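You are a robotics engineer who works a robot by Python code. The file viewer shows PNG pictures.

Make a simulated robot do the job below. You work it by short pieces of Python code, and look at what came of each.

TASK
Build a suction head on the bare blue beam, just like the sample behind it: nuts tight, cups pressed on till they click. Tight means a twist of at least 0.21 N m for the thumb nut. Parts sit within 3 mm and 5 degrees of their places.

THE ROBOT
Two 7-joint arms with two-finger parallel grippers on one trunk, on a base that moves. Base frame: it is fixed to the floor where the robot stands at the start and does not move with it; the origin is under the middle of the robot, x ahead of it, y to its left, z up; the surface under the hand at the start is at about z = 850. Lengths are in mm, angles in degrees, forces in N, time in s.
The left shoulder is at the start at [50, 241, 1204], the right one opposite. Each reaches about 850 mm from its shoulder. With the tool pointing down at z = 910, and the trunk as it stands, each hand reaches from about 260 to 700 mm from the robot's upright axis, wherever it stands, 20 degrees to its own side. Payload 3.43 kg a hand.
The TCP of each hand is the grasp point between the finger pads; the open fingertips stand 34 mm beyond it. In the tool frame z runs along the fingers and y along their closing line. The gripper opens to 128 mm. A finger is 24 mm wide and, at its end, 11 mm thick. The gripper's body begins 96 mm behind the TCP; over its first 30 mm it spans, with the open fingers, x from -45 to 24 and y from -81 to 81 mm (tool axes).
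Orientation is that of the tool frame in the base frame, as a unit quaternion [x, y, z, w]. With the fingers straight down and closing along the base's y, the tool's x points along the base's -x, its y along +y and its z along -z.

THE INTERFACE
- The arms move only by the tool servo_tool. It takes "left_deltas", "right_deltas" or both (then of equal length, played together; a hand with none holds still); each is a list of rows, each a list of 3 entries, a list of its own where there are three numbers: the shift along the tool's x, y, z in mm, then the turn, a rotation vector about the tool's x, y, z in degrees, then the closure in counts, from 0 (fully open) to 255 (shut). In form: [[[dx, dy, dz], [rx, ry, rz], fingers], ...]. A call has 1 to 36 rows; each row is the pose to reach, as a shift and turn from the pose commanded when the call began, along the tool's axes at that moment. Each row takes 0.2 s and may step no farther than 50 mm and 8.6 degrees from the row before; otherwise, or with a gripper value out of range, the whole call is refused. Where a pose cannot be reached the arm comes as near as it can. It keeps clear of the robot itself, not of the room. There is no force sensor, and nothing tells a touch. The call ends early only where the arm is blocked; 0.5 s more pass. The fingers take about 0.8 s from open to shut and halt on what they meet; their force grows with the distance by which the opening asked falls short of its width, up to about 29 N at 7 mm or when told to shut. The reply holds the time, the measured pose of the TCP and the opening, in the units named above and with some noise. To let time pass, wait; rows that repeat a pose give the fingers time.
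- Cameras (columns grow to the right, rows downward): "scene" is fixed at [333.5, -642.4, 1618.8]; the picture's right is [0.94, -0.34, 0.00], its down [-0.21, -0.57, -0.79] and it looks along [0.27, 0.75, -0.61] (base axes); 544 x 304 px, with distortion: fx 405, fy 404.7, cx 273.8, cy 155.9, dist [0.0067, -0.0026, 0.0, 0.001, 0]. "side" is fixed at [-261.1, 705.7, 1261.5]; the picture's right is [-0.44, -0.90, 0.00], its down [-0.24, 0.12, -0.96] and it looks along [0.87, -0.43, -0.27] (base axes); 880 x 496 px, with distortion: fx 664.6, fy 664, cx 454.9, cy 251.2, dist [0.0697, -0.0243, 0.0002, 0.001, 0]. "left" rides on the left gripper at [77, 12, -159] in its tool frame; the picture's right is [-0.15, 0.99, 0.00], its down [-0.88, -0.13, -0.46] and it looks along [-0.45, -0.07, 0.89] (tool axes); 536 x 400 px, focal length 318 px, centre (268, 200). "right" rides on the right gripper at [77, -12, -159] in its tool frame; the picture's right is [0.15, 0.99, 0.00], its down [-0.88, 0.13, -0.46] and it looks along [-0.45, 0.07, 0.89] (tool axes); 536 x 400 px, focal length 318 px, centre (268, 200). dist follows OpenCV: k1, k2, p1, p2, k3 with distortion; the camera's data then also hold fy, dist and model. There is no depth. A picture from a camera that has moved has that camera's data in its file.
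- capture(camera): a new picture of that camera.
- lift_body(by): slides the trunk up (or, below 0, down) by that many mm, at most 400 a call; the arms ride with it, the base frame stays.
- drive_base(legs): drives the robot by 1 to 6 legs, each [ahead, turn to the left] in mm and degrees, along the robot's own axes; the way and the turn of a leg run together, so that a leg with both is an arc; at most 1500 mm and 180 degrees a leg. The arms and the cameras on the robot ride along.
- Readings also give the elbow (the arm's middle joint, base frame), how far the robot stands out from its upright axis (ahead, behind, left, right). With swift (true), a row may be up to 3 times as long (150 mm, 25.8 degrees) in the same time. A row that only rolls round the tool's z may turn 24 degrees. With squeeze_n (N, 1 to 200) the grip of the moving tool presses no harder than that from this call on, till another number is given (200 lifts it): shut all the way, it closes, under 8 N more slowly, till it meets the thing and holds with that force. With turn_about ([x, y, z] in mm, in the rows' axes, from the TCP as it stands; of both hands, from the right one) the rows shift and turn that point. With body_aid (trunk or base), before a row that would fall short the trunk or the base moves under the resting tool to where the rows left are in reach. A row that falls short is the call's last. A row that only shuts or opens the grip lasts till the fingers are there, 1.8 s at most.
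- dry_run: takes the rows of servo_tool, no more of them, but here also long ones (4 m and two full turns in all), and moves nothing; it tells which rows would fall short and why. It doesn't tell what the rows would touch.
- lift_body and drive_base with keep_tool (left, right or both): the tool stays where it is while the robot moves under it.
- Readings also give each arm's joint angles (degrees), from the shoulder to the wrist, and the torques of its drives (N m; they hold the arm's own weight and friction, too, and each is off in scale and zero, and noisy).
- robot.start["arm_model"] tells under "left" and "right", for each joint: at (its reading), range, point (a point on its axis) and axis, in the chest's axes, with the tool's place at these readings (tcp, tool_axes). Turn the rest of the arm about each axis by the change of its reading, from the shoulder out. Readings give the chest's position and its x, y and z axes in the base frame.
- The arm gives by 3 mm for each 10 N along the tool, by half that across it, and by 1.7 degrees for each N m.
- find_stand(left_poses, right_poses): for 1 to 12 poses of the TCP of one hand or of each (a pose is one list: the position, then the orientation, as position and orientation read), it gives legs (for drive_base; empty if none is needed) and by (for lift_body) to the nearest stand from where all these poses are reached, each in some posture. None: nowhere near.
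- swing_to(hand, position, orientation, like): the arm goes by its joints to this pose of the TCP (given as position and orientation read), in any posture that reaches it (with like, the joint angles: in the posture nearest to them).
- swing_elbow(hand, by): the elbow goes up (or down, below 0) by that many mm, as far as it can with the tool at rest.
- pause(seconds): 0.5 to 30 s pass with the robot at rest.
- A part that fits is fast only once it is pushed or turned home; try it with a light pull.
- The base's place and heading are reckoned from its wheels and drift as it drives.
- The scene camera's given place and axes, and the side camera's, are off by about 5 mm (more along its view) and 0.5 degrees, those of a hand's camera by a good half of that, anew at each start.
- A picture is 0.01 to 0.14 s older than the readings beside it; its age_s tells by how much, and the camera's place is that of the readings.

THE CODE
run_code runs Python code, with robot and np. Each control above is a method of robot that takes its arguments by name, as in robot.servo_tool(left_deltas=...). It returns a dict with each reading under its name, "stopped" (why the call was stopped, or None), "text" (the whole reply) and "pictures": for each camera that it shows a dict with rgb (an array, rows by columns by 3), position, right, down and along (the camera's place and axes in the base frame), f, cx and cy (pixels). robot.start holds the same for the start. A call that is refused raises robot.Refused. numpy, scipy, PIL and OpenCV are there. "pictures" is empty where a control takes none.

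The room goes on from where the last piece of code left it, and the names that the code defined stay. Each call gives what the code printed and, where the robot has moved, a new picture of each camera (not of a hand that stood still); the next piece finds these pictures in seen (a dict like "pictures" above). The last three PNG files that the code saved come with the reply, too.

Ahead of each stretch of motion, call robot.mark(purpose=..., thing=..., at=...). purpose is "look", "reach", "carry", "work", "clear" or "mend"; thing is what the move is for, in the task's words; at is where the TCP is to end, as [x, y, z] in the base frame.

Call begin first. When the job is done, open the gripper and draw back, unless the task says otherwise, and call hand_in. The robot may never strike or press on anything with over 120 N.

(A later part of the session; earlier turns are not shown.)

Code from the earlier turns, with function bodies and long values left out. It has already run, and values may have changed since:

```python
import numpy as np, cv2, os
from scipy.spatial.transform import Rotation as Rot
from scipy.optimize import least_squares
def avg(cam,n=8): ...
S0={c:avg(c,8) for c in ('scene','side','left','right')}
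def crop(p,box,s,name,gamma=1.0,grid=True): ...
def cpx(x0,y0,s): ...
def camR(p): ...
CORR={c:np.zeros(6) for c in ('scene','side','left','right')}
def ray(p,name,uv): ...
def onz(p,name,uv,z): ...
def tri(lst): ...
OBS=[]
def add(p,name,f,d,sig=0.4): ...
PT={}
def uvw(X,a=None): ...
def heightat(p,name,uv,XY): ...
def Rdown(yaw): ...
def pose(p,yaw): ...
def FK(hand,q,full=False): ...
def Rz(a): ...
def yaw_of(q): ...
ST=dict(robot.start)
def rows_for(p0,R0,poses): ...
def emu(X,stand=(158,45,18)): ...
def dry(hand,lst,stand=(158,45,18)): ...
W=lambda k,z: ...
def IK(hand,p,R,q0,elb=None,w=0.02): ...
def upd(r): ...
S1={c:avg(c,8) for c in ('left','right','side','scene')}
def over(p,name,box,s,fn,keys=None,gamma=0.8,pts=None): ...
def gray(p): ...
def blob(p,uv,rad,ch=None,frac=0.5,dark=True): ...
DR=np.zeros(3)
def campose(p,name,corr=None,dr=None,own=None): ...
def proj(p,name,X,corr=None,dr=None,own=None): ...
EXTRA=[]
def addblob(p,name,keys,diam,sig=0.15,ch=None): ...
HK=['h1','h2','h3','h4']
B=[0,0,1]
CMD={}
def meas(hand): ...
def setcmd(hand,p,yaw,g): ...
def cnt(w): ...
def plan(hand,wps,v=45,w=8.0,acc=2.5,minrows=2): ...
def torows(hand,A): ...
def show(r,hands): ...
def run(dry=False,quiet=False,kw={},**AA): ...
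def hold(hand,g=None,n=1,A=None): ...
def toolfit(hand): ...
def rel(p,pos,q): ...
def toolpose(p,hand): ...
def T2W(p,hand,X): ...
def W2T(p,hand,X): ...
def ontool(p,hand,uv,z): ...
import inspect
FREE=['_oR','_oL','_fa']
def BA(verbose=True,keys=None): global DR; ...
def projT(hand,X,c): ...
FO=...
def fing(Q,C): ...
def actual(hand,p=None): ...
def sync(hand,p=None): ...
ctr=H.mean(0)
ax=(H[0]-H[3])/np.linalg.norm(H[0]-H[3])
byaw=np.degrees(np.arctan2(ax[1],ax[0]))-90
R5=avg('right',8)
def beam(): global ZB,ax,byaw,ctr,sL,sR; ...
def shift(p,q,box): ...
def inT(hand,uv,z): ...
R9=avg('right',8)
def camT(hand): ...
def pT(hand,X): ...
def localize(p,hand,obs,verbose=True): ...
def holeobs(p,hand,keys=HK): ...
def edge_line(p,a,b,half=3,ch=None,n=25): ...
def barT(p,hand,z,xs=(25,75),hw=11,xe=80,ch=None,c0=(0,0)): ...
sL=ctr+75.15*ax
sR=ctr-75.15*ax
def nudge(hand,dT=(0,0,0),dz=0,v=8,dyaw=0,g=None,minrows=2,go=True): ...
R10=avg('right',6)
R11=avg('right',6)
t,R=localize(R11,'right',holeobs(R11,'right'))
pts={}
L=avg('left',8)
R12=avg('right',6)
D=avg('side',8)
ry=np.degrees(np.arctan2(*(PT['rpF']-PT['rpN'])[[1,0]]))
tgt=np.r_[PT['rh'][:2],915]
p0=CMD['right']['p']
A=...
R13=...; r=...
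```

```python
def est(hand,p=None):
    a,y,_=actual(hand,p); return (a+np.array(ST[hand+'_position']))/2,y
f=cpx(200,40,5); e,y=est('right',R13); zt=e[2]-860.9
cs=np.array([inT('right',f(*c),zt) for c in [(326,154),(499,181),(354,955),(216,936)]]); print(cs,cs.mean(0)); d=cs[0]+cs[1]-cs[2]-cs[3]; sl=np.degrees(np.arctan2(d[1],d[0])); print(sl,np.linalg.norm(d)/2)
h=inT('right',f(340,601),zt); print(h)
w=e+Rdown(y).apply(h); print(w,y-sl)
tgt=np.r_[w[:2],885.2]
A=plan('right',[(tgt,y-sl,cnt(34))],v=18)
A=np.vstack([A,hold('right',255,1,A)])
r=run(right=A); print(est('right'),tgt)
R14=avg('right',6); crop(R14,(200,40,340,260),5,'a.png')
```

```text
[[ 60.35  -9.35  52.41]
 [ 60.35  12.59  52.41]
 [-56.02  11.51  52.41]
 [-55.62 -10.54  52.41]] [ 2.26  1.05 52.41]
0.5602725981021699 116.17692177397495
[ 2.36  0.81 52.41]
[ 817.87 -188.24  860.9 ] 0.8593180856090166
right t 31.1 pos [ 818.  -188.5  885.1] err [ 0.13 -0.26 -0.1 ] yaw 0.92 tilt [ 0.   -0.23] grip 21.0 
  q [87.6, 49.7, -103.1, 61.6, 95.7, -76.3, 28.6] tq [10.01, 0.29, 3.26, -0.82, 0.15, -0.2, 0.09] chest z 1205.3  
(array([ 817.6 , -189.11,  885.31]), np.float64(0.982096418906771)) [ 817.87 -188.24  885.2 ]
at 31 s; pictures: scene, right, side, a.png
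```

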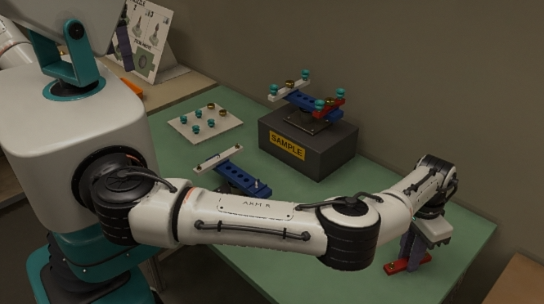

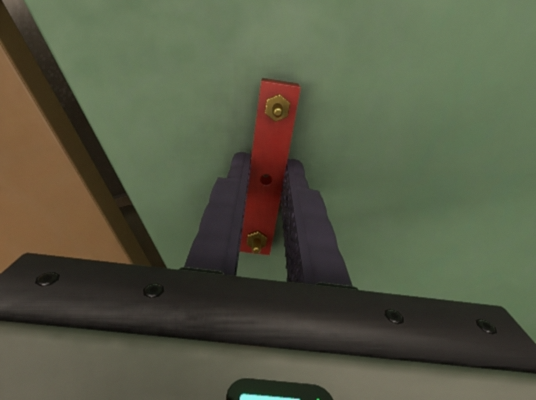

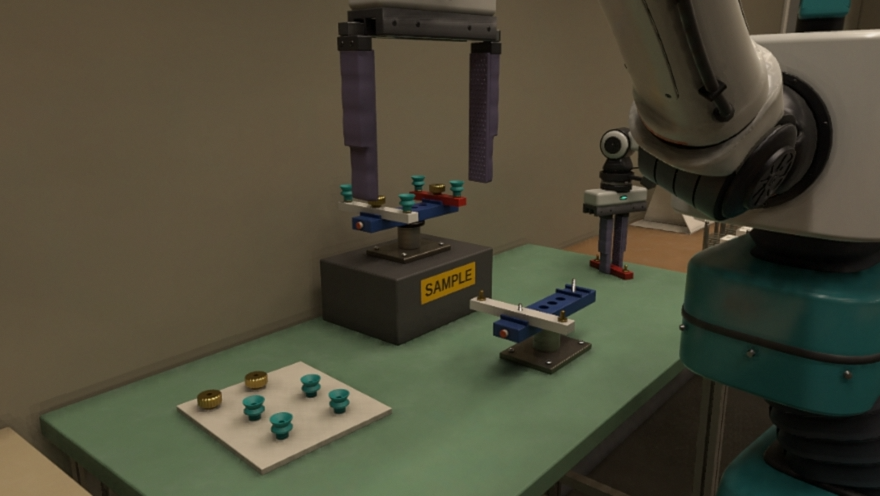

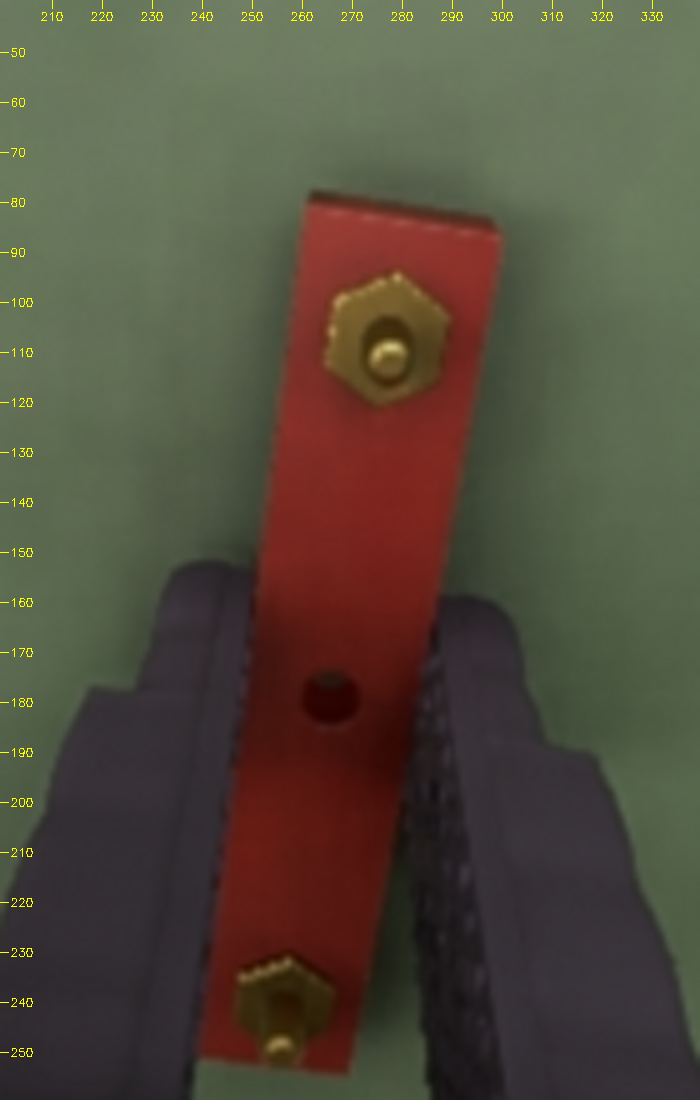

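```python
zr=24.3
uv,d=blob(R14,f(331,697),9,ch=[1,0,0]); hT=inT('right',uv,zr); print(hT,d)
cs=np.array([inT('right',f(*c),zr) for c in [(307,204),(504,236),(350,1075),(198,1057)]]); print(cs.mean(0),np.linalg.norm(cs[0]+cs[1]-cs[2]-cs[3])/2)
tgt=np.r_[sR[:2]-Rdown(byaw).apply(hT)[:2],989.0]+[0.1,0.2,0]
p0=CMD['right']['p']; y0=CMD['right']['yaw']
A1=np.array([np.r_[p0+[0,0,dz],y0,255] for dz in (4,14)])
c0=dict(CMD['right']); setcmd('right',A1[-1,:3],y0,255)
A2=plan('right',[(np.r_[785,-152,965],4,None),(np.r_[620,30,1010],19,None),(tgt+[2,-2,8],byaw,None),(tgt,byaw,None)],v=36,w=7,acc=3)
CMD['right']=c0
A=np.vstack([A1[:1],A2]) 
A=plan('right',[(p0+[0,0,22],y0,None),(np.r_[785,-152,965],4,None),(np.r_[620,30,1010],19,None),(tgt+[2,-2,8],byaw,None),(tgt,byaw,None)],v=36,w=7,acc=4)
print(A)
robot.mark(purpose='carry',thing='red bar',at=[float(tgt[0]),float(tgt[1]),968])
r=run(right=A); print(est('right'),tgt)
R15=avg('right',8); over(R15,'right',(180,40,520,285),3,'a.png')
for b in [(264,92,292,122),(256,168,277,189),(245,230,268,252)]: print(shift(R14,R15,b))
```

```text
[-0.61  0.09 24.3 ] 10.849653210326268
[-0.52  0.13 24.3 ] 115.82729821349653
[[ 817.87 -188.24  889.59    0.86  255.  ]
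 [ 817.87 -188.24  902.78    0.86  255.  ]
 [ 814.73 -184.78  923.94    1.16  255.  ]
 [ 801.87 -170.6   947.82    2.4   255.  ]
 [ 782.15 -148.86  966.81    4.27  255.  ]
 [ 759.99 -124.36  978.78    6.32  255.  ]
 [ 737.3   -99.25  988.26    8.39  255.  ]
 [ 714.29  -73.78  995.84   10.47  255.  ]
 [ 691.05  -48.09 1001.78   12.56  255.  ]
 [ 667.62  -22.25 1006.17   14.68  255.  ]
 [ 644.05    3.67 1008.97   16.81  255.  ]
 [ 620.35   29.61 1010.     18.97  255.  ]
 [ 596.63   55.52 1008.81   21.34  255.  ]
 [ 575.94   78.04 1005.6    23.44  255.  ]
 [ 561.35   93.71 1000.78   24.68  255.  ]
 [ 554.5   100.81  993.25   24.92  255.  ]
 [ 553.72  101.59  989.     24.92  255.  ]]
right t 34.8 pos [555.  100.1 989.8] err [ 1.28 -1.49  0.8 ] yaw 24.71 tilt [-0.25  0.06] grip 20.8 
  q [100.8, 26.7, -98.0, 109.4, 98.3, -83.9, 75.0] tq [9.23, 0.61, 4.13, -0.9, 0.08, 0.09, 0.08] chest z 1203.1  
(array([554.12, 100.33, 989.12]), np.float64(24.837480755443963)) [553.72 101.59 989.  ]
(array([0.39, 0.23], dtype=float32), 0.822)
(array([-0.34, -0.01], dtype=float32), 0.816)
(array([0.05, 0.01], dtype=float32), 0.932)
at 35 s; pictures: scene, right, side, a.png
```

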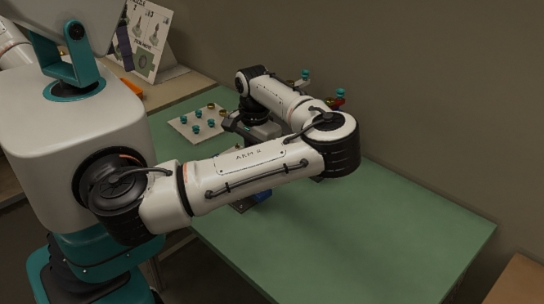

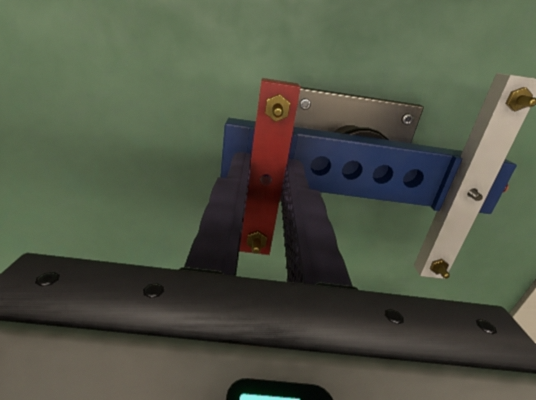

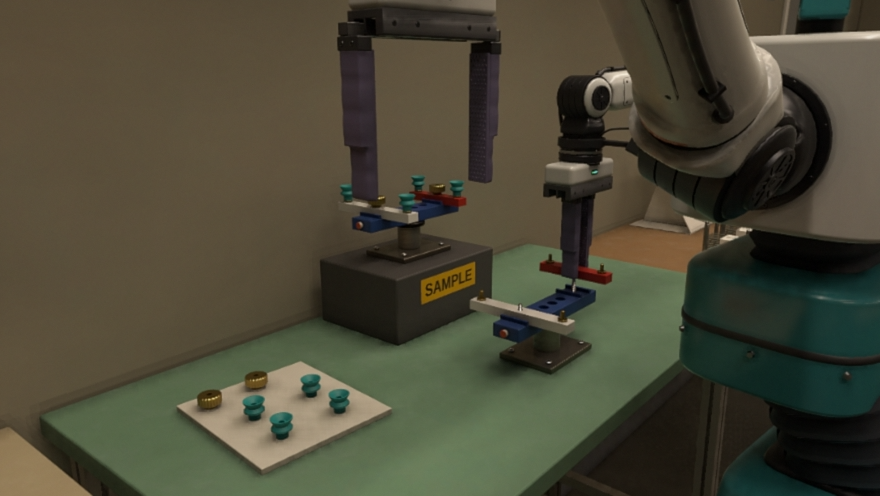

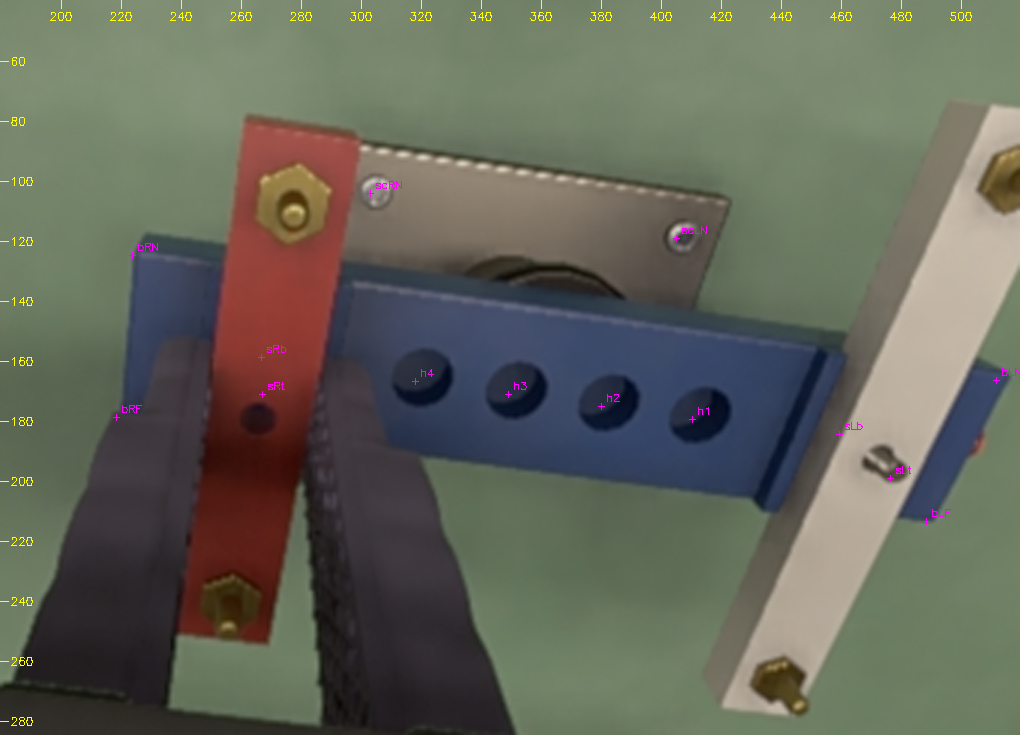

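```python
from scipy.ndimage import map_coordinates
def circfit(p,prj,X,r,ch,half=1.6,sign=1,arcs=None,n=48,fixr=False,iters=3):
    """circle in a level plane; prj maps 3D->px. returns centre (3D), radius, rms. sign=+1: brighter outside"""
    g=(p['flt']@np.array(ch,float)).astype(np.float32); X=np.array(X,float).copy(); r0=r
    th=np.linspace(0,2*np.pi,n,endpoint=False) if arcs is None else np.radians(np.concatenate([np.arange(a,b,360/n) for a,b in arcs]))
    for it in range(iters):
        s=np.linspace(-half,half,41); E=[];Wt=[]
        for a in th:
            d=np.array([np.cos(a),np.sin(a),0]); U=prj(X+np.outer(r+s,d)); v=map_coordinates(g,[U[:,1],U[:,0]],order=3,mode='nearest')
            gr=np.gradient(v); gr=np.abs(gr) if sign==0 else sign*gr; k=np.argmax(gr)
            w=np.clip(gr-0.6*gr[k],0,None)*(np.abs(s-s[k])<half*0.6)
            if w.sum()<=0: continue
            E.append((X+d*(r+(w*s).sum()/w.sum()))[:2]); Wt.append(gr[k])
        E=np.array(E);Wt=np.array(Wt);Wt=np.minimum(Wt/np.median(Wt),1)
        f_=lambda x:np.r_[(np.linalg.norm(E-x[:2],axis=1)-x[2])*Wt,(x[2]-r0)*(30 if fixr else 0)]
        o=least_squares(f_,np.r_[X[:2],r],loss='soft_l1',f_scale=0.1); X[:2]=o.x[:2]; r=o.x[2]
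    return X,r,np.sqrt(np.mean(o.fun**2))
def holeobs(p,hand,keys=HK,v=False):
    out=[]
    for k in keys:
        t,R=campose(p,hand); sc=p['f']/((PT[k]-t)@R[:,2]); uv,d=blob(p,proj(p,hand,PT[k]),14.5*sc*0.5*1.35+1,B)
        X,r,e=circfit(p,lambda Y:proj(p,hand,Y),onz(p,hand,uv,PT[k][2]),7.5,B)
        if v: print(k,proj(p,hand,X)-uv,round(r,2),round(e,2))
        out.append((PT[k],proj(p,hand,X),0.12))
    return out
for p in (R5,R9,R10,R11): localize(p,'right',holeobs(p,'right'))
t,R=localize(R15,'right',holeobs(R15,'right',v=True))
X,r,e=circfit(R15,lambda Y:pT('right',Y),hT,3.4,[1,0,0],half=1.3); print('hole',X,r,e)
barT(R15,'right',zr,xs=(18,55),xe=57.5,ch=[1,-1,0])
print('stud in tool',(sR+[0,0,23]-t)@R,(PT['sRt']-t)@R,'cmd',CMD['right'],t-CMD['right']['p'])
```

```text
loc [ 490.48  237.2  1000.04] yaw 24.78 tilt [ 0.12 -0.02] d [ 0.02  0.49  0.22  0.01  0.   -0.09] res [0.02 0.03 0.01 0.04]
loc [490.63 239.18 992.44] yaw 24.88 tilt [ 0.13 -0.05] d [ 0.87 -0.91  0.13  0.   -0.   -0.01] res [0.01 0.04 0.02 0.01]
loc [491.52 237.24 984.95] yaw 24.94 tilt [0.1  0.11] d [ 0.31  0.71  0.85  0.01  0.   -0.07] res [0.03 0.03 0.02 0.03]
loc [491.79 237.82 967.84] yaw 24.85 tilt [ 0.09 -0.03] d [ 0.94  0.52 -0.33  0.02  0.01 -0.07] res [0.02 0.05 0.04 0.03]
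h1 [-0.57 -0.13] 7.68 0.08
h2 [-0.3  -0.08] 7.64 0.07
h3 [-0.3  -0.24] 7.65 0.07
h4 [-0.42 -0.87] 7.66 0.07
loc [554.98  99.64 988.34] yaw 24.81 tilt [-0.18 -0.06] d [ 1.75 -0.54 -0.2  -0.   -0.01 -0.03] res [0.02 0.03 0.02 0.02]
hole [-0.6  -0.04 24.3 ] 3.6902063687732074 0.08218268403600881
bar: y0 0.09 slope 0.00 deg width 21.96 end x 58.30
stud in tool [-0.24  2.24 39.86] [-0.03  2.54 40.13] cmd {'p': array([553.72, 101.59, 989.  ]), 'yaw': 24.915770420424792, 'g': 255.0} [ 1.26 -1.95 -0.66]
at 35 s; pictures: none, as the robot has not moved
```

```python
hT=np.array([-0.58,0.03,zr])
nudge('right',(0.25,1.5,0),-2.2,v=4)
R16=avg('right',6); t,R=localize(R16,'right',holeobs(R16,'right'))
print('stud - hole',(sR+[0,0,23]-t)@R-hT,'cmd',CMD['right'],t-CMD['right']['p'])
```

```text
right t 35.7 pos [552.2 102.9 986.5] err [-0.66  0.06 -0.3 ] yaw 24.71 tilt [-0.25  0.06] grip 20.8 
  q [101.5, 26.2, -99.1, 109.6, 98.6, -82.8, 75.4] tq [8.93, 0.18, 3.99, -0.68, 0.14, 0.06, 0.14] chest z 1203.0  
loc [552.83 101.49 986.65] yaw 24.77 tilt [-0.12 -0.09] d [ 0.65  0.7   0.16 -0.   -0.01  0.04] res [0.03 0.02 0.01 0.02]
stud - hole [-0.8  -0.34 13.86] cmd {'p': array([552.86, 102.84, 986.8 ]), 'yaw': 24.915770420424792, 'g': 255.0} [-0.03 -1.35 -0.15]
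at 36 s; pictures: scene, side
```

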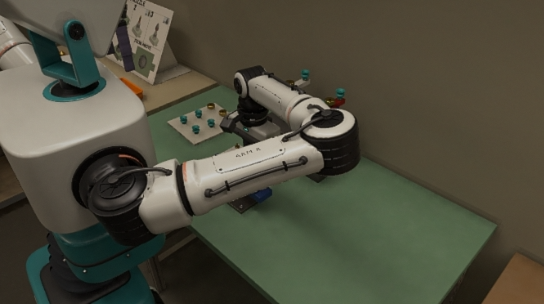

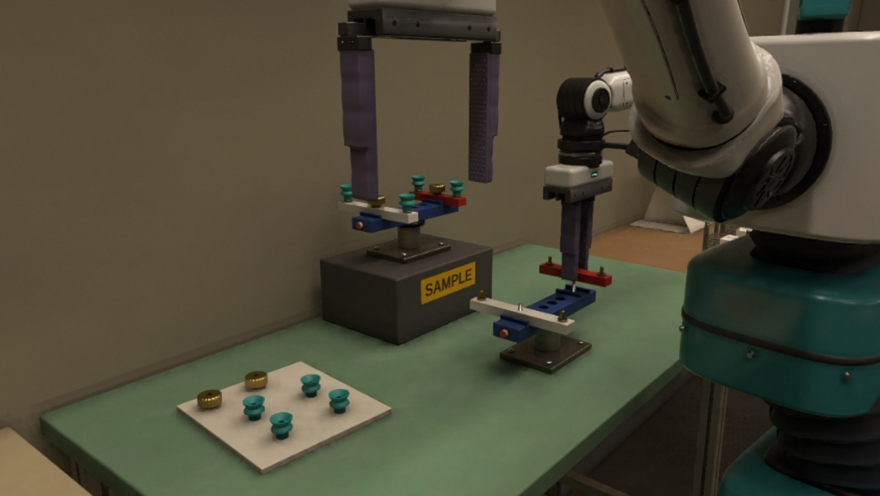

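```python
p=CMD['right']['p']+Rdown(byaw).apply([-0.55,-0.25,0])
A=plan('right',[(np.r_[p[:2],984.5],byaw,None),(np.r_[p[:2],967.3],byaw,None)],v=4,acc=1.5)
r=run(right=A)
R17=avg('right',6); t,R=localize(R17,'right',holeobs(R17,'right'))
print('stud - hole',(sR+[0,0,23]-t)@R-hT,'cmd',CMD['right'],t-CMD['right']['p']); crop(R17,(200,70,340,260),5,'a.png',0.7)
D=avg('side',8); crop(D,(520,250,630,330),10,'b.png',0.6)
```

```text
right t 37.4 pos [553.5 103.  968.1] err [0.04 0.15 0.8 ] yaw 24.71 tilt [-0.25  0.06] grip 20.8 
  q [99.5, 25.9, -100.4, 109.2, 96.3, -81.4, 75.3] tq [9.32, -0.04, 4.23, -1.23, -0.15, 0.16, 0.06] chest z 1203.0  
loc [554.64 102.   967.7 ] yaw 24.82 tilt [-0.2  -0.07] d [ 1.85 -0.08 -0.82 -0.02 -0.01 -0.  ] res [0.03 0.04 0.07 0.03]
stud - hole [ 1.09 -0.07 -5.08] cmd {'p': array([553.46, 102.85, 967.3 ]), 'yaw': 24.915770420424792, 'g': 255.0} [ 1.17 -0.85  0.4 ]
at 37 s; pictures: scene, right, side, a.png, b.png
```

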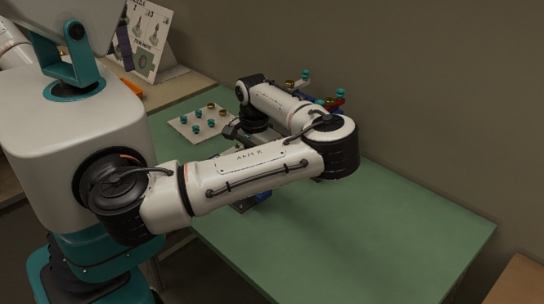

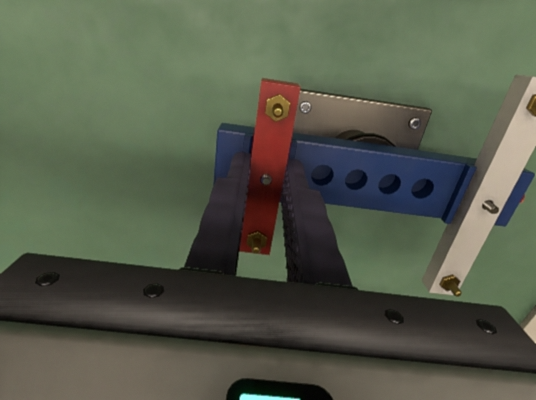

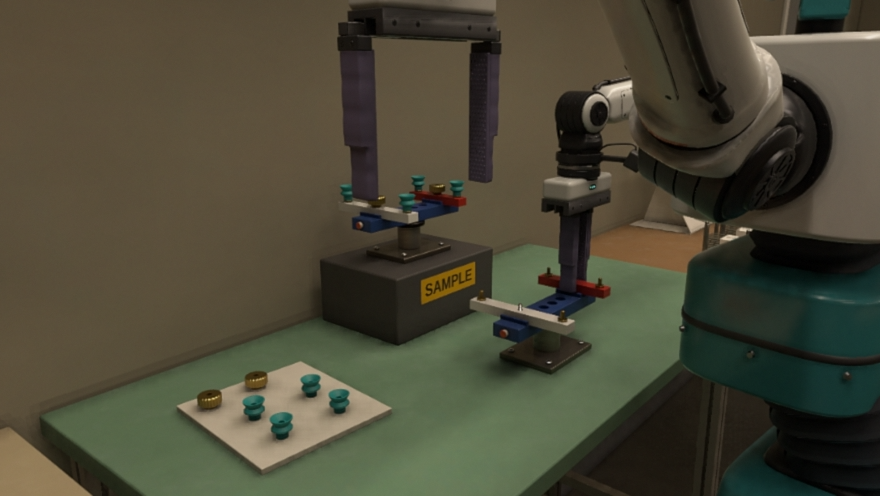

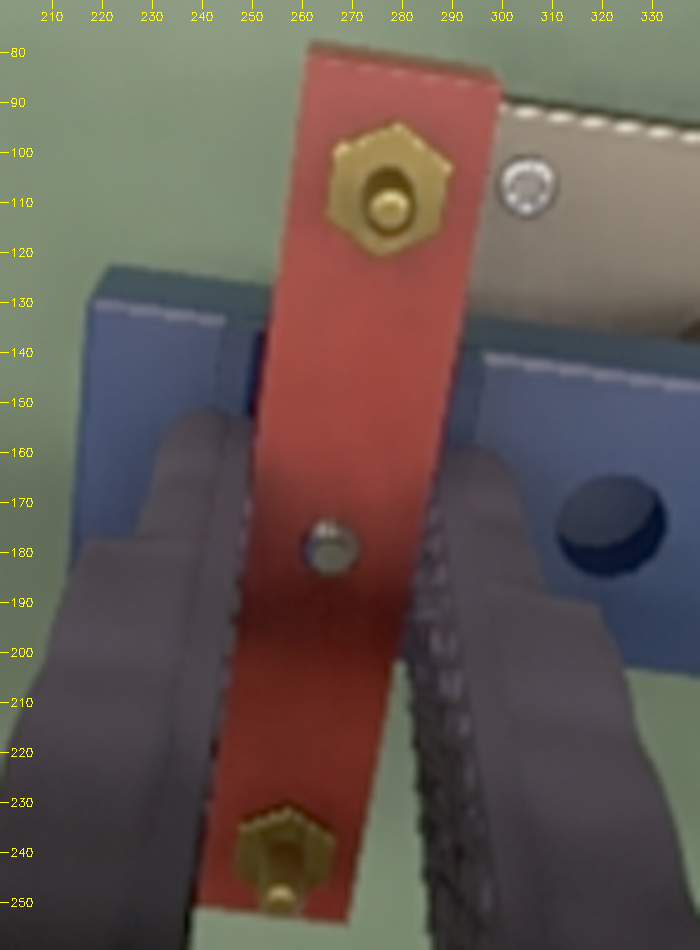

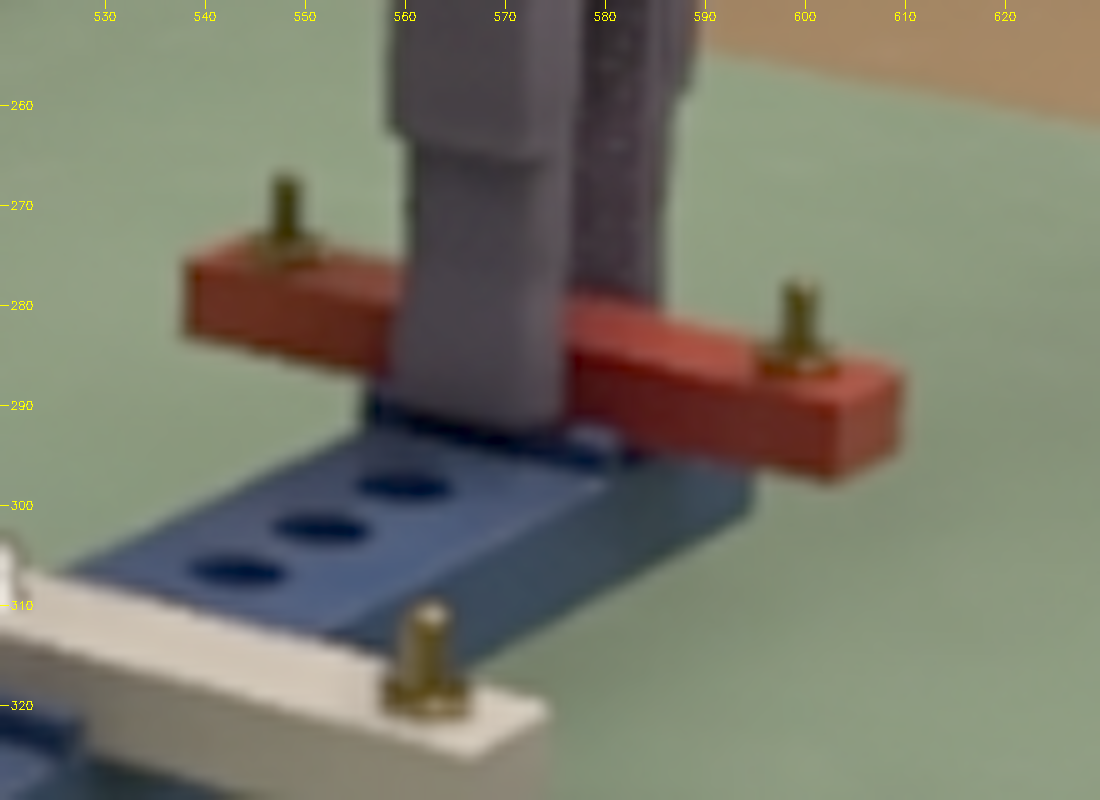

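```python
def XY(u,v,z): return np.r_[Rz(25.14).apply([u,v,0])[:2],z]
park=XY(500,-430,1060)
robot.mark(purpose='clear',thing='red bar',at=list(map(float,park)))
A0=hold('right',cnt(38))
c0=dict(CMD['right']); CMD['right']['g']=cnt(38); p0=c0['p']
A=plan('right',[(p0+[0,0,30],byaw,None),(XY(535,-230,1045),byaw,cnt(60)),(park,byaw,cnt(80))],v=45)
CMD['right']=c0
A=np.vstack([A0,A]); print(A)
r=run(right=A)
D18=avg('side',12); over(D18,'side',(465,255,625,350),8,'b.png',keys=[],gamma=0.6,pts={f'p{i}':sR+Rz(byaw).apply(x) for i,x in enumerate([(-58,11.1,12),(-58,11.1,0),(58,11.1,12),(58,11.1,0),(-58,-11.1,12)])})
L18=avg('left',8); crop(L18,(0,150,150,270),7,'a.png',0.7)
```

```text
[[ 553.46  102.85  967.3    24.92  179.3 ]
 [ 553.46  102.85  976.23   24.92  179.3 ]
 [ 553.84  101.81 1002.87   24.92  178.64]
 [ 565.35   69.09 1029.48   24.92  159.24]
 [ 578.92   28.88 1043.1    24.92  139.1 ]
 [ 591.85  -13.33 1049.64   24.92  125.45]
 [ 604.16  -55.98 1054.41   24.92  113.7 ]
 [ 615.86  -98.93 1057.71   24.92  104.32]
 [ 626.93 -142.14 1059.55   24.92   98.03]
 [ 633.26 -168.16 1059.97   24.92   95.99]
 [ 635.31 -176.85 1060.     24.92   95.63]]
right t 40.4 pos [ 633.5 -176.  1059.7] err [-1.81  0.85 -0.3 ] yaw 24.82 tilt [-0.16  0.2 ] grip 80.4 
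  q [108.2, 74.7, -93.6, 114.4, 100.4, -100.7, 33.7] tq [5.88, -2.35, 3.56, -0.72, 0.03, -0.16, 0.17] chest z 1204.1
at 40 s; pictures: scene, right, side, b.png, a.png
```

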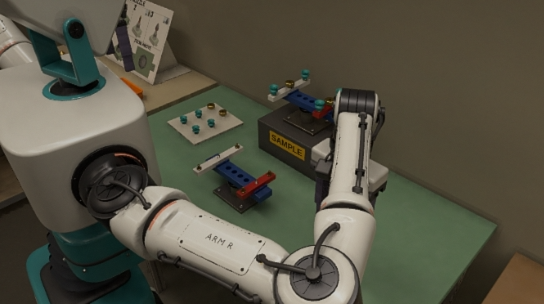

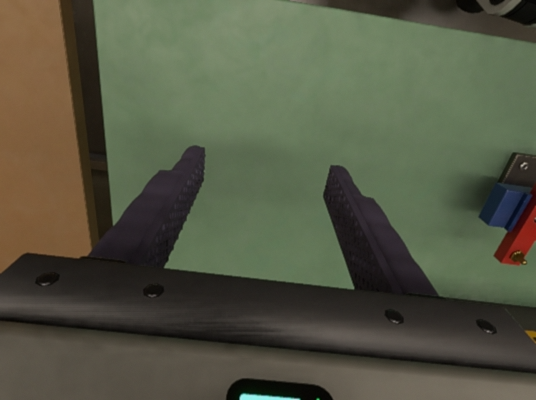

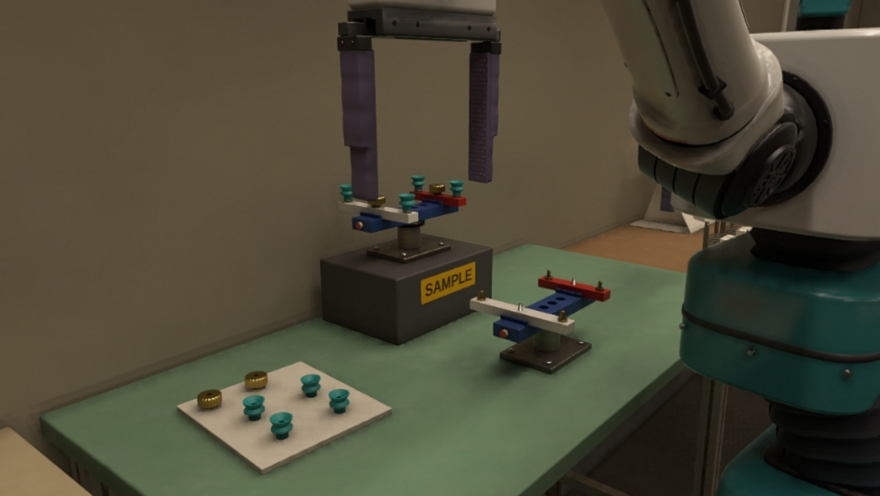

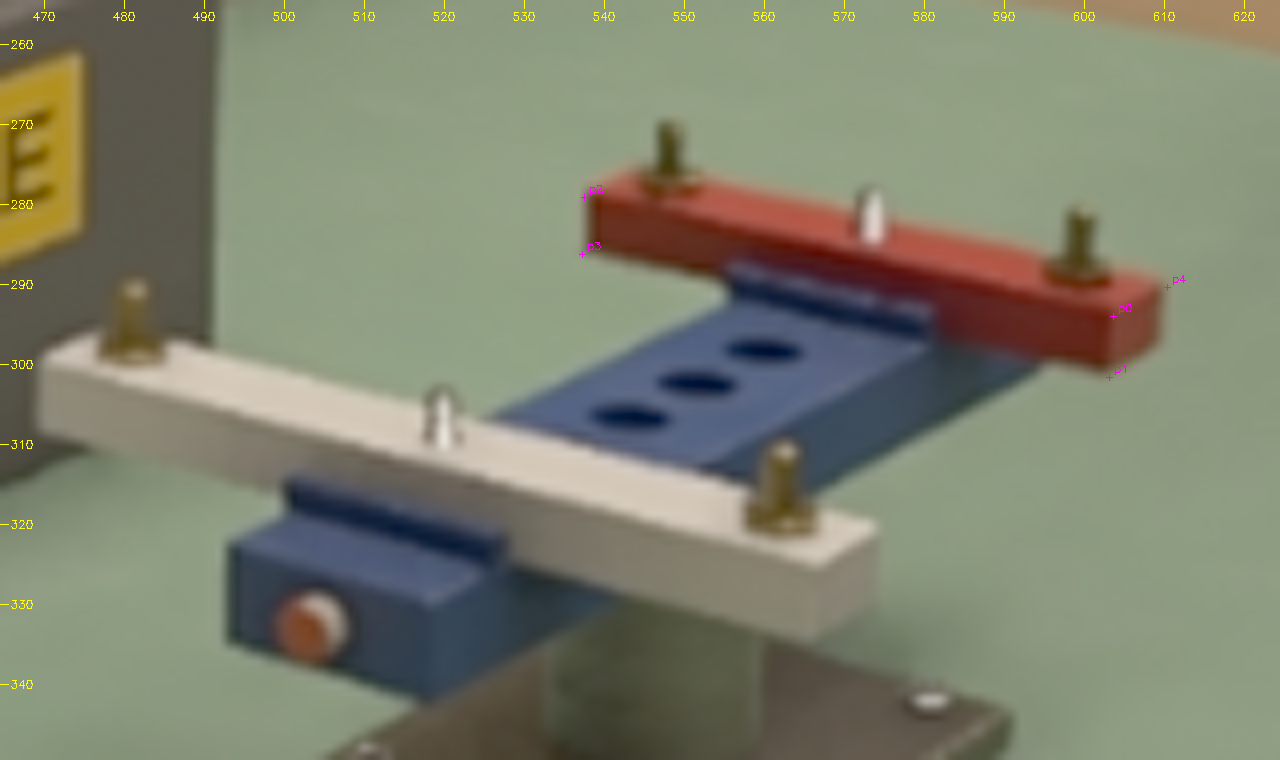

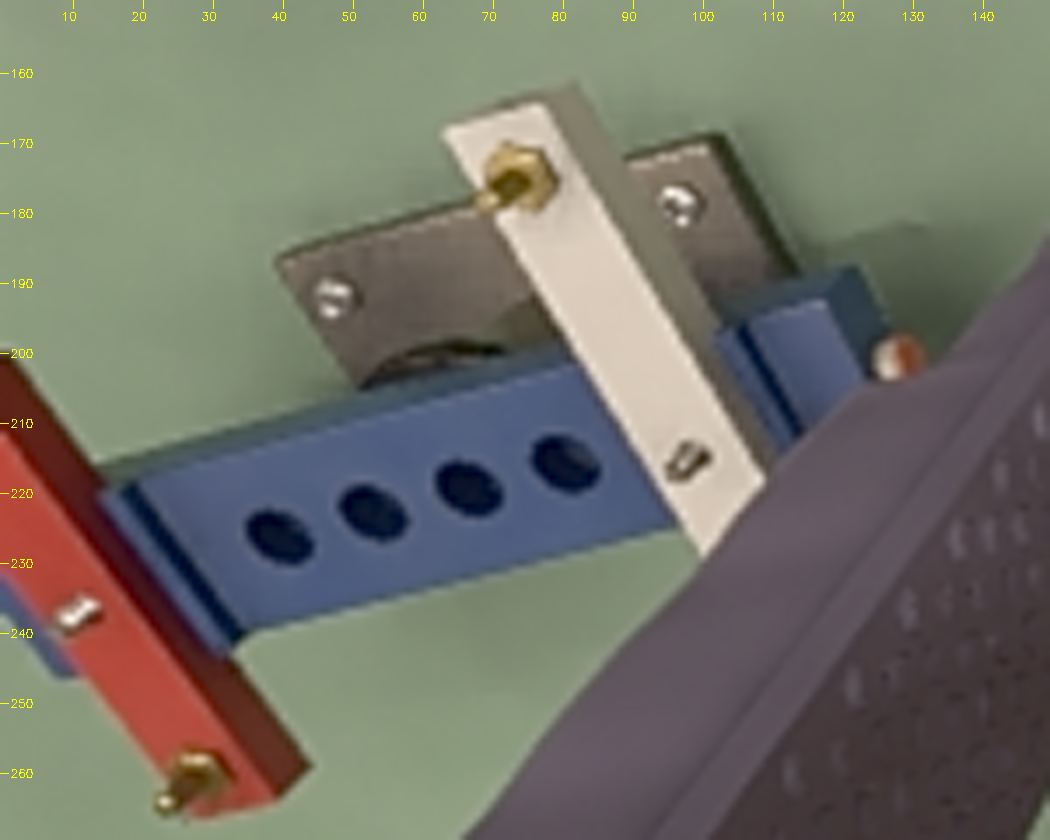

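```python
src=inspect.getsource(BA) if False else None
def setholes(p,hand,keys=HK):
    for k,(X,uv,s) in zip(keys,holeobs(p,hand,keys)):
        OBS[:]=[o for o in OBS if not(o[0] is p and o[2]==k)]; OBS.append((p,hand,k,uv,0.08))
OWN=[.7,.7,.7,.07,.07,.09]
def BA(verbose=True,keys=None):
    global DR
    from collections import Counter
    cnt=Counter(o[2] for o in OBS); names=[k for k in cnt if cnt[k]>=2 or k in FREE]+[k for k in FREE if k not in cnt]
    for k in names:
        if k not in PT: PT[k]=tri([(o[0],o[1],o[3]) for o in OBS if o[2]==k])
    cams=list(CORR); ob=[o for o in OBS if o[2] in names]
    groups={}
    for o in ob: groups.setdefault(id(o[0]),[]).append(o)
    G=list(groups.values()); H=[g[0][0] for g in G if g[0][1] in('left','right')]; hi={id(p):i for i,p in enumerate(H)}
    x0=np.concatenate([CORR[c] for c in cams]+[DR]+[PT[k] for k in names]+[p.get('own',np.zeros(6)) for p in H]); n=27+3*len(names)
    sg={'scene':[4,4,7,.4,.4,.4],'side':[4,4,7,.4,.4,.4],'left':[2,2,3,.3,.3,.3],'right':[2,2,3,.3,.3,.3]}
    ix={k:i for i,k in enumerate(names)}
    GI=[(g[0][0],g[0][1],np.array([ix[o[2]] for o in g]),np.array([o[3] for o in g]),np.array([o[4] for o in g])[:,None]) for g in G]
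    def res(x):
        C={c:x[6*i:6*i+6] for i,c in enumerate(cams)}; Qa=x[27:n].reshape(-1,3); O=x[n:].reshape(-1,6); r=[]
        for p,nm,I,U,s_ in GI:
            r.append(((proj(p,nm,Qa[I],C[nm],x[24:27],O[hi[id(p)]] if id(p) in hi else None)-U)/s_).ravel())
        r+=[C[c]/sg[c] for c in cams]+[x[24:27]/[3,3,.4],(O/OWN).ravel()]
        Q=dict(zip(names,Qa))
        for e in EXTRA: r.append(np.array(e(Q,C),float).ravel())
        return np.concatenate(r)
    s=least_squares(res,x0,loss='soft_l1',f_scale=1.5,max_nfev=20)
    for i,c in enumerate(cams): CORR[c]=s.x[6*i:6*i+6]
    DR=s.x[24:27]
    for k,v in zip(names,s.x[27:n].reshape(-1,3)): PT[k]=v
    for p,o in zip(H,s.x[n:].reshape(-1,6)): p['own']=o
    print(CORR,DR,'cost',round(s.cost,1),len(s.fun))
    if verbose:
        for k in (keys or names): print(k,PT[k],[ (o[1][:2],round(float(np.linalg.norm(proj(o[0],o[1],PT[k])-o[3])),1)) for o in ob if o[2]==k])
for p in (S1['right'],R5,R9,R10,R11,R15,R16,R17): setholes(p,'right')
for p in (S0['left'],S1['left'],L18): setholes(p,'left')
BA(keys=HK+['sLt','sRt','n1','n2','c1','c2','c3','c4','wh','tLN']+FREE); beam(); sL=ctr+75.1*ax; sR=ctr-75.1*ax
ch=np.array(ST['chest position']);CA=np.array(ST['chest axes']).T
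def IKw(hand,p,yaw,q0,elb=None):
    return IK(hand,CA.T@(np.array(p)-ch),Rot.from_matrix(CA.T@Rdown(yaw).as_matrix()),np.array(q0,float),elb)
q1,e,E=IKw('left',np.r_[PT['n2'][:2],960],50,[106,43,-118,62,109,-82,45],50); print(q1,e,E)
q0=np.array(ST['left_joint angles'])
for s in np.linspace(0,1,11):
    T,A_,pts=FK('left',q0+(q1-q0)*s,True); print(round(s,1),uvw(ch+CA@T),(CA@A_)[:,2],uvw(ch+CA@pts[3]))
```

```text
{'scene': array([ 0.62,  0.1 ,  1.99, -0.11, -0.27,  0.41]), 'side': array([-2.28, -0.26,  2.83,  0.23, -0.05, -0.22]), 'left': array([-1.36, -1.36, -1.58,  0.05, -0.09,  0.11]), 'right': array([ 1.76, -0.38, -3.24, -0.01, -0.04,  0.12])} [ 0.02 -0.63 -0.03] cost 50.2 533
h1 [506.28 202.49 925.8 ] [('si', 0.2), ('sc', 0.2), ('ri', 0.1), ('ri', 0.0), ('ri', 0.0), ('ri', 0.0), ('ri', 0.0), ('ri', 0.0), ('ri', 0.0), ('ri', 0.0), ('le', 0.0), ('le', 0.1), ('le', 0.0)]
h2 [516.44 180.67 925.8 ] [('si', 0.2), ('sc', 0.2), ('ri', 0.1), ('ri', 0.0), ('ri', 0.0), ('ri', 0.0), ('ri', 0.0), ('ri', 0.0), ('ri', 0.0), ('ri', 0.0), ('ri', 0.0), ('le', 0.0), ('le', 0.0), ('le', 0.0)]
h3 [526.6  158.85 925.82] [('si', 0.2), ('sc', 0.1), ('ri', 0.1), ('ri', 0.1), ('ri', 0.0), ('ri', 0.0), ('ri', 0.0), ('ri', 0.0), ('ri', 0.0), ('ri', 0.0), ('ri', 0.1), ('le', 0.0), ('le', 0.0), ('le', 0.0)]
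h4 [536.76 137.04 925.78] [('si', 0.1), ('sc', 0.2), ('ri', 0.0), ('ri', 0.1), ('ri', 0.0), ('ri', 0.0), ('ri', 0.0), ('ri', 0.0), ('ri', 0.0), ('ri', 0.0), ('ri', 0.0), ('le', 0.0), ('le', 0.1), ('le', 0.0)]
sLt [489.89 237.58 948.81] [('si', 0.1), ('sc', 0.3), ('le', 0.4), ('ri', 0.1), ('le', 0.5)]
sRt [553.04 101.64 948.55] [('si', 0.4), ('sc', 0.4), ('ri', 0.4), ('ri', 0.2), ('le', 0.6), ('ri', 0.3)]
n1 [554.51 645.74 872.38] [('sc', 0.1), ('si', 0.1), ('le', 0.0), ('ri', 0.1)]
n2 [583.39 585.1  872.38] [('sc', 0.1), ('si', 0.1), ('ri', 0.2), ('le', 0.2), ('le', 0.0)]
c1 [471.31 505.93 874.24] [('si', 0.3), ('ri', 0.0), ('le', 0.1), ('le', 0.1), ('ri', 0.1)]
c2 [527.8  526.65 874.23] [('si', 0.2), ('ri', 0.1), ('le', 0.1), ('le', 0.0), ('ri', 0.0)]
c3 [443.83 581.15 874.24] [('si', 0.1), ('le', 0.1), ('ri', 0.2)]
c4 [500.1  601.68 874.24] [('si', 0.4), ('le', 0.0), ('ri', 0.3)]
wh [ 645.27 -124.83  861.07] [('si', 0.2), ('sc', 0.3), ('ri', 0.1), ('ri', 0.0), ('ri', 0.1)]
tLN [389.02 613.95 855.01] [('si', 0.1), ('le', 0.1), ('le', 0.1), ('ri', 0.1)]
_oR [-0.11  0.04  0.07] []
_oL [-0.11 -0.05 -0.04] []
_fa [11.58  0.68  0.  ] []
beam [521.52 169.76 925.8 ] 24.96556571915839 [489.86 237.76 925.8 ] [553.18 101.77 925.8 ] pitch 24.068378929766308
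[ 104.47   43.   -119.85   62.98  108.79  -77.6    47.01] 5.544939518102779e-06 [283.51 439.8   50.  ]
0.0 [ 461.74  296.72 1191.63] [ 0. -0. -1.] [ 220.57  467.74 1371.01]
0.1 [ 491.52  316.97 1177.73] [ 0.12 -0.16 -0.98] [ 222.65  491.39 1326.68]
0.2 [ 522.95  330.99 1152.88] [ 0.21 -0.3  -0.93] [ 236.02  506.91 1283.15]
0.3 [ 555.93  334.18 1119.25] [ 0.26 -0.41 -0.88] [ 259.76  514.02 1244.05]
0.4 [ 589.21  324.98 1080.59] [ 0.27 -0.48 -0.83] [ 291.98  512.82 1212.55]
0.5 [ 620.98  305.67 1040.96] [ 0.25 -0.53 -0.81] [ 330.01  503.82 1191.11]
0.6 [ 650.05  281.96 1003.81] [ 0.19 -0.53 -0.82] [ 370.7   487.8  1181.28]
0.7 [677.09 261.51 972.25] [ 0.13 -0.49 -0.86] [ 410.71  465.8  1183.55]
0.8 [704.9  251.89 950.11] [ 0.07 -0.39 -0.92] [ 446.85  438.95 1197.46]
0.9 [737.32 258.28 943.25] [ 0.02 -0.22 -0.97] [ 476.3   408.4  1221.66]
1.0 [776.7  281.78 960.  ] [-0. -0. -1.] [ 496.83  375.26 1254.1 ]
at 40 s; pictures: none, as the robot has not moved
```

```python
yn=50.
p1=np.r_[PT['n2'][:2]+[-12,-5],1005]
q1,e,E=IKw('left',p1,yn,q1,70); print(q1,e)
robot.mark(purpose='reach',thing='thumb nut',at=[float(PT['n2'][0]),float(PT['n2'][1]),895])
r=upd(robot.swing_to(hand='left',position=[float(x) for x in p1],orientation=[float(x) for x in Rdown(yn).as_quat()],like=[float(x) for x in q1]))
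setcmd('left',p1,yn,0); show(r,['left']); print(est('left'))
if not r['stopped'] and np.linalg.norm(np.array(ST['left_position'])-p1)<5:
    L19=avg('left',6)
    tgt=np.r_[PT['n2'][:2],925]
    A=plan('left',[(tgt+[-1,0,25],yn,cnt(50)),(tgt,yn,cnt(46))],v=28)
    r=run(left=A); print(est('left'),tgt)
    L20=avg('left',8); over(L20,'left',(150,20,400,260),4,'a.png')
```

```text
[ 110.14   45.5  -119.12   67.46  108.58  -82.45   49.01] 1.2759192745970624e-05
left t 44.5 pos [ 571.8  580.6 1004.5] err [ 0.41  0.5  -0.5 ] yaw 49.90 tilt [-0.06 -0.15] grip 128.1 
  q [107.8, 46.3, -114.8, 67.2, 106.0, -84.1, 49.3] tq [14.94, -1.92, 6.17, -1.69, 0.04, -0.15, -0.13] chest z 1204.7  
(array([ 571.06,  580.94, 1004.86]), np.float64(49.96783105837838))
left t 46.2 pos [583.2 585.8 924.9] err [-0.19  0.7  -0.1 ] yaw 49.80 tilt [-0.3   0.11] grip 46.3 
  q [98.9, 43.3, -116.6, 62.2, 105.6, -75.5, 47.2] tq [15.57, -0.7, 5.56, -1.52, 0.0, -0.08, -0.06] chest z 1203.4  
(array([582.7 , 585.99, 925.56]), np.float64(49.91234212243264)) [583.39 585.1  925.  ]
at 46 s; pictures: scene, left, side, a.png
```

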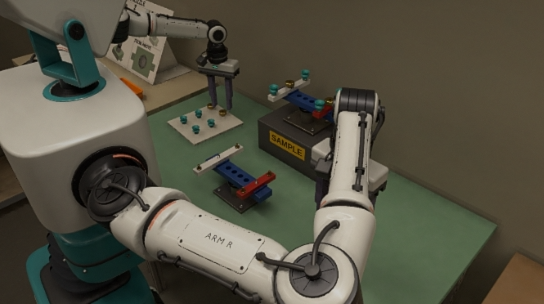

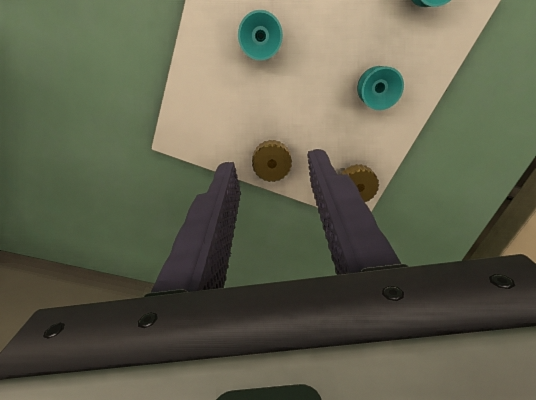

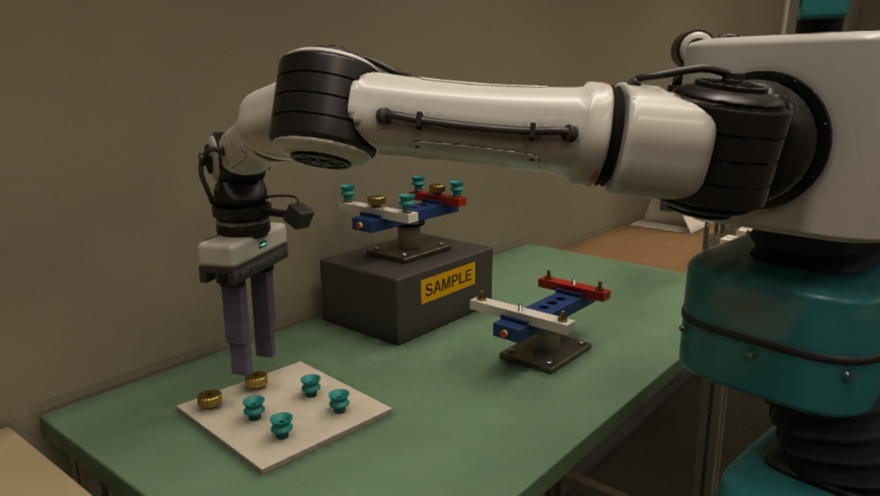

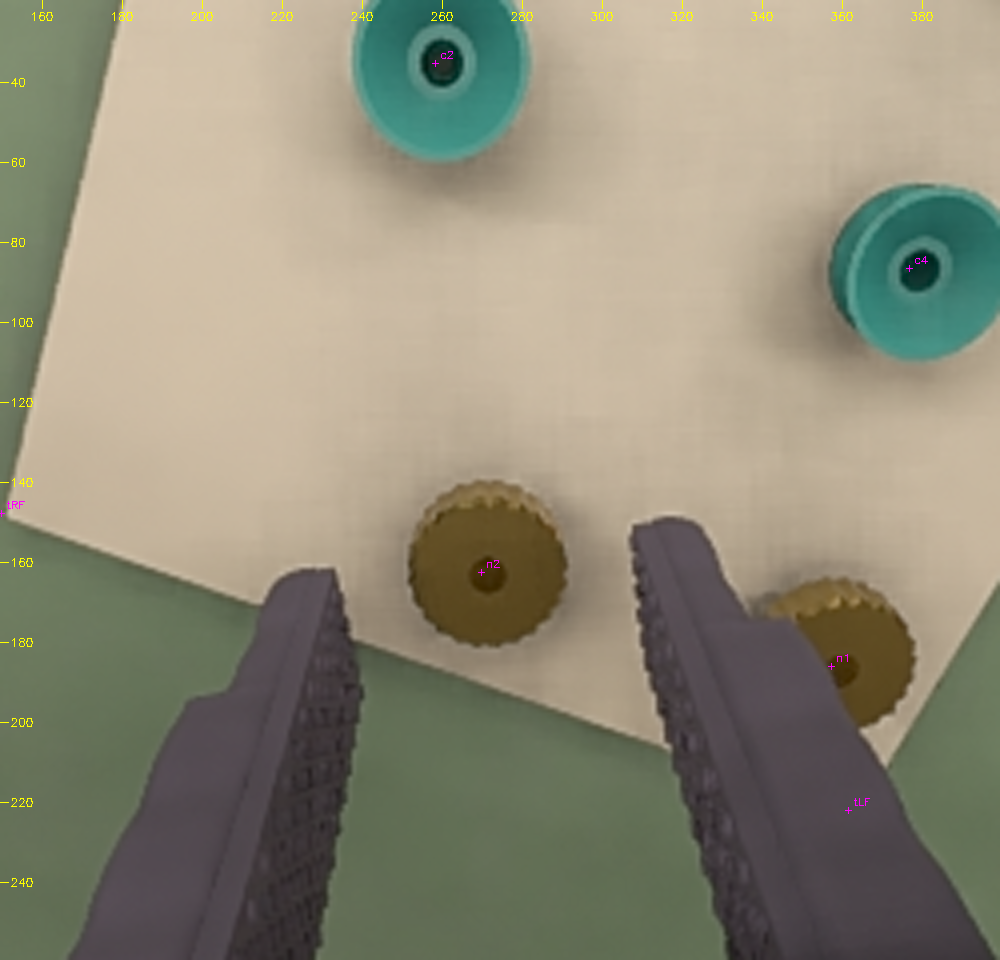

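```python
G=[0.3,0.5,0.2]
def smallhole(p,hand,k,r=2.9,ch=G,v=True):
    t,R=campose(p,hand); sc=p['f']/((PT[k]-t)@R[:,2]); uv0=proj(p,hand,PT[k])
    if not(8<uv0[0]<528 and 8<uv0[1]<392): return None
    uv,d=blob(p,uv0,r*sc*1.4+2,ch)
    X,rr,e=circfit(p,lambda Y:proj(p,hand,Y),onz(p,hand,uv,PT[k][2]),r,ch,half=1.2)
    if v: print(k,proj(p,hand,X)-uv0,round(rr,2),round(e,2))
    return proj(p,hand,X)
over(L19,'left',(150,0,420,230),4,'a.png')
for p,ks in ((L19,['c1','c2','c3','c4','n1','n2']),(L20,['c2','c4','n2'])):
    for k in ks:
        uv=smallhole(p,'left',k)
        if uv is not None: OBS.append((p,'left',k,uv,0.12))
add(L20,'left',cpx(150,20,4),dict(tRF=(6,517)),0.3)
f=cpx(150,20,4); FO+=[('left',1,-23.15,f(333,569)),('left',1,23.15,f(631,526))]
BA(keys=['h1','n1','n2','c1','c2','c3','c4','tRF']+FREE); print(L19['own'],L20['own'])
X,rr,e=circfit(L20,lambda Y:proj(L20,'left',Y),PT['n2'],13.5,G,arcs=[(-40,140)]); print(X,rr,e)
for k in('c2','c4'):
    X,rr,e=circfit(L20,lambda Y:proj(L20,'left',Y),PT[k]+[0,0,5.5],12.3,[1,0,0],arcs=[(0,140)],fixr=False); print(k,X,rr,e)
```

```text
c2 [ 1.53 -1.01] 3.11 0.08
c3 [ 2.07 -1.16] 3.14 0.05
c4 [ 1.76 -0.71] 3.15 0.09
n1 [ 1.54 -0.6 ] 3.19 0.11
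n2 [ 1.48 -0.81] 3.31 0.09
c2 [ 1.7  -0.07] 3.17 0.04
c4 [2.65 0.57] 3.18 0.05
n2 [1.62 0.76] 3.33 0.09
{'scene': array([ 0.84, -0.  ,  2.03, -0.08, -0.3 ,  0.4 ]), 'side': array([-1.9 , -0.68,  2.91,  0.24, -0.07, -0.2 ]), 'left': array([-1.41, -1.61, -1.92,  0.02, -0.11,  0.09]), 'right': array([ 1.82, -0.27, -3.88, -0.01, -0.02,  0.09])} [ 0.03 -0.79 -0.  ] cost 55.7 567
h1 [505.94 202.6  926.49] [('si', 0.2), ('sc', 0.2), ('ri', 0.0), ('ri', 0.0), ('ri', 0.0), ('ri', 0.0), ('ri', 0.0), ('ri', 0.0), ('ri', 0.0), ('ri', 0.0), ('le', 0.0), ('le', 0.1), ('le', 0.0)]
n1 [553.69 645.62 873.41] [('sc', 0.1), ('si', 0.1), ('le', 0.0), ('ri', 0.1), ('le', 0.0)]
n2 [582.5  584.98 873.41] [('sc', 0.1), ('si', 0.0), ('ri', 0.2), ('le', 0.2), ('le', 0.1), ('le', 0.1), ('le', 0.0)]
c1 [470.64 505.86 875.24] [('si', 0.3), ('ri', 0.0), ('le', 0.1), ('le', 0.1), ('ri', 0.1)]
c2 [527.06 526.5  875.24] [('si', 0.3), ('ri', 0.1), ('le', 0.1), ('le', 0.0), ('ri', 0.1), ('le', 0.0), ('le', 0.0)]
c3 [443.09 581.02 875.24] [('si', 0.1), ('le', 0.1), ('ri', 0.2), ('le', 0.0)]
c4 [499.39 601.65 875.24] [('si', 0.4), ('le', 0.0), ('ri', 0.3), ('le', 0.0), ('le', 0.0)]
tRF [638.04 514.11 856.  ] [('sc', 0.2), ('si', 0.3), ('ri', 0.1), ('le', 0.2), ('le', 0.1)]
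_oR [-0.1   0.17  0.  ] []
_oL [-0.   -0.26  0.04] []
_fa [11.6   0.82 -0.  ] []
[-0.57  0.36 -0.15 -0.02 -0.03 -0.02] [-0.42 -0.71  0.71  0.02 -0.02 -0.02]
[582.64 584.87 873.41] 13.681488806309483 0.22613274689877244
c2 [526.65 525.9  880.74] 13.006038279388145 0.10547882656925943
c4 [499.38 601.71 880.74] 12.656969707150443 0.06601192949622212
at 46 s; pictures: a.png
```

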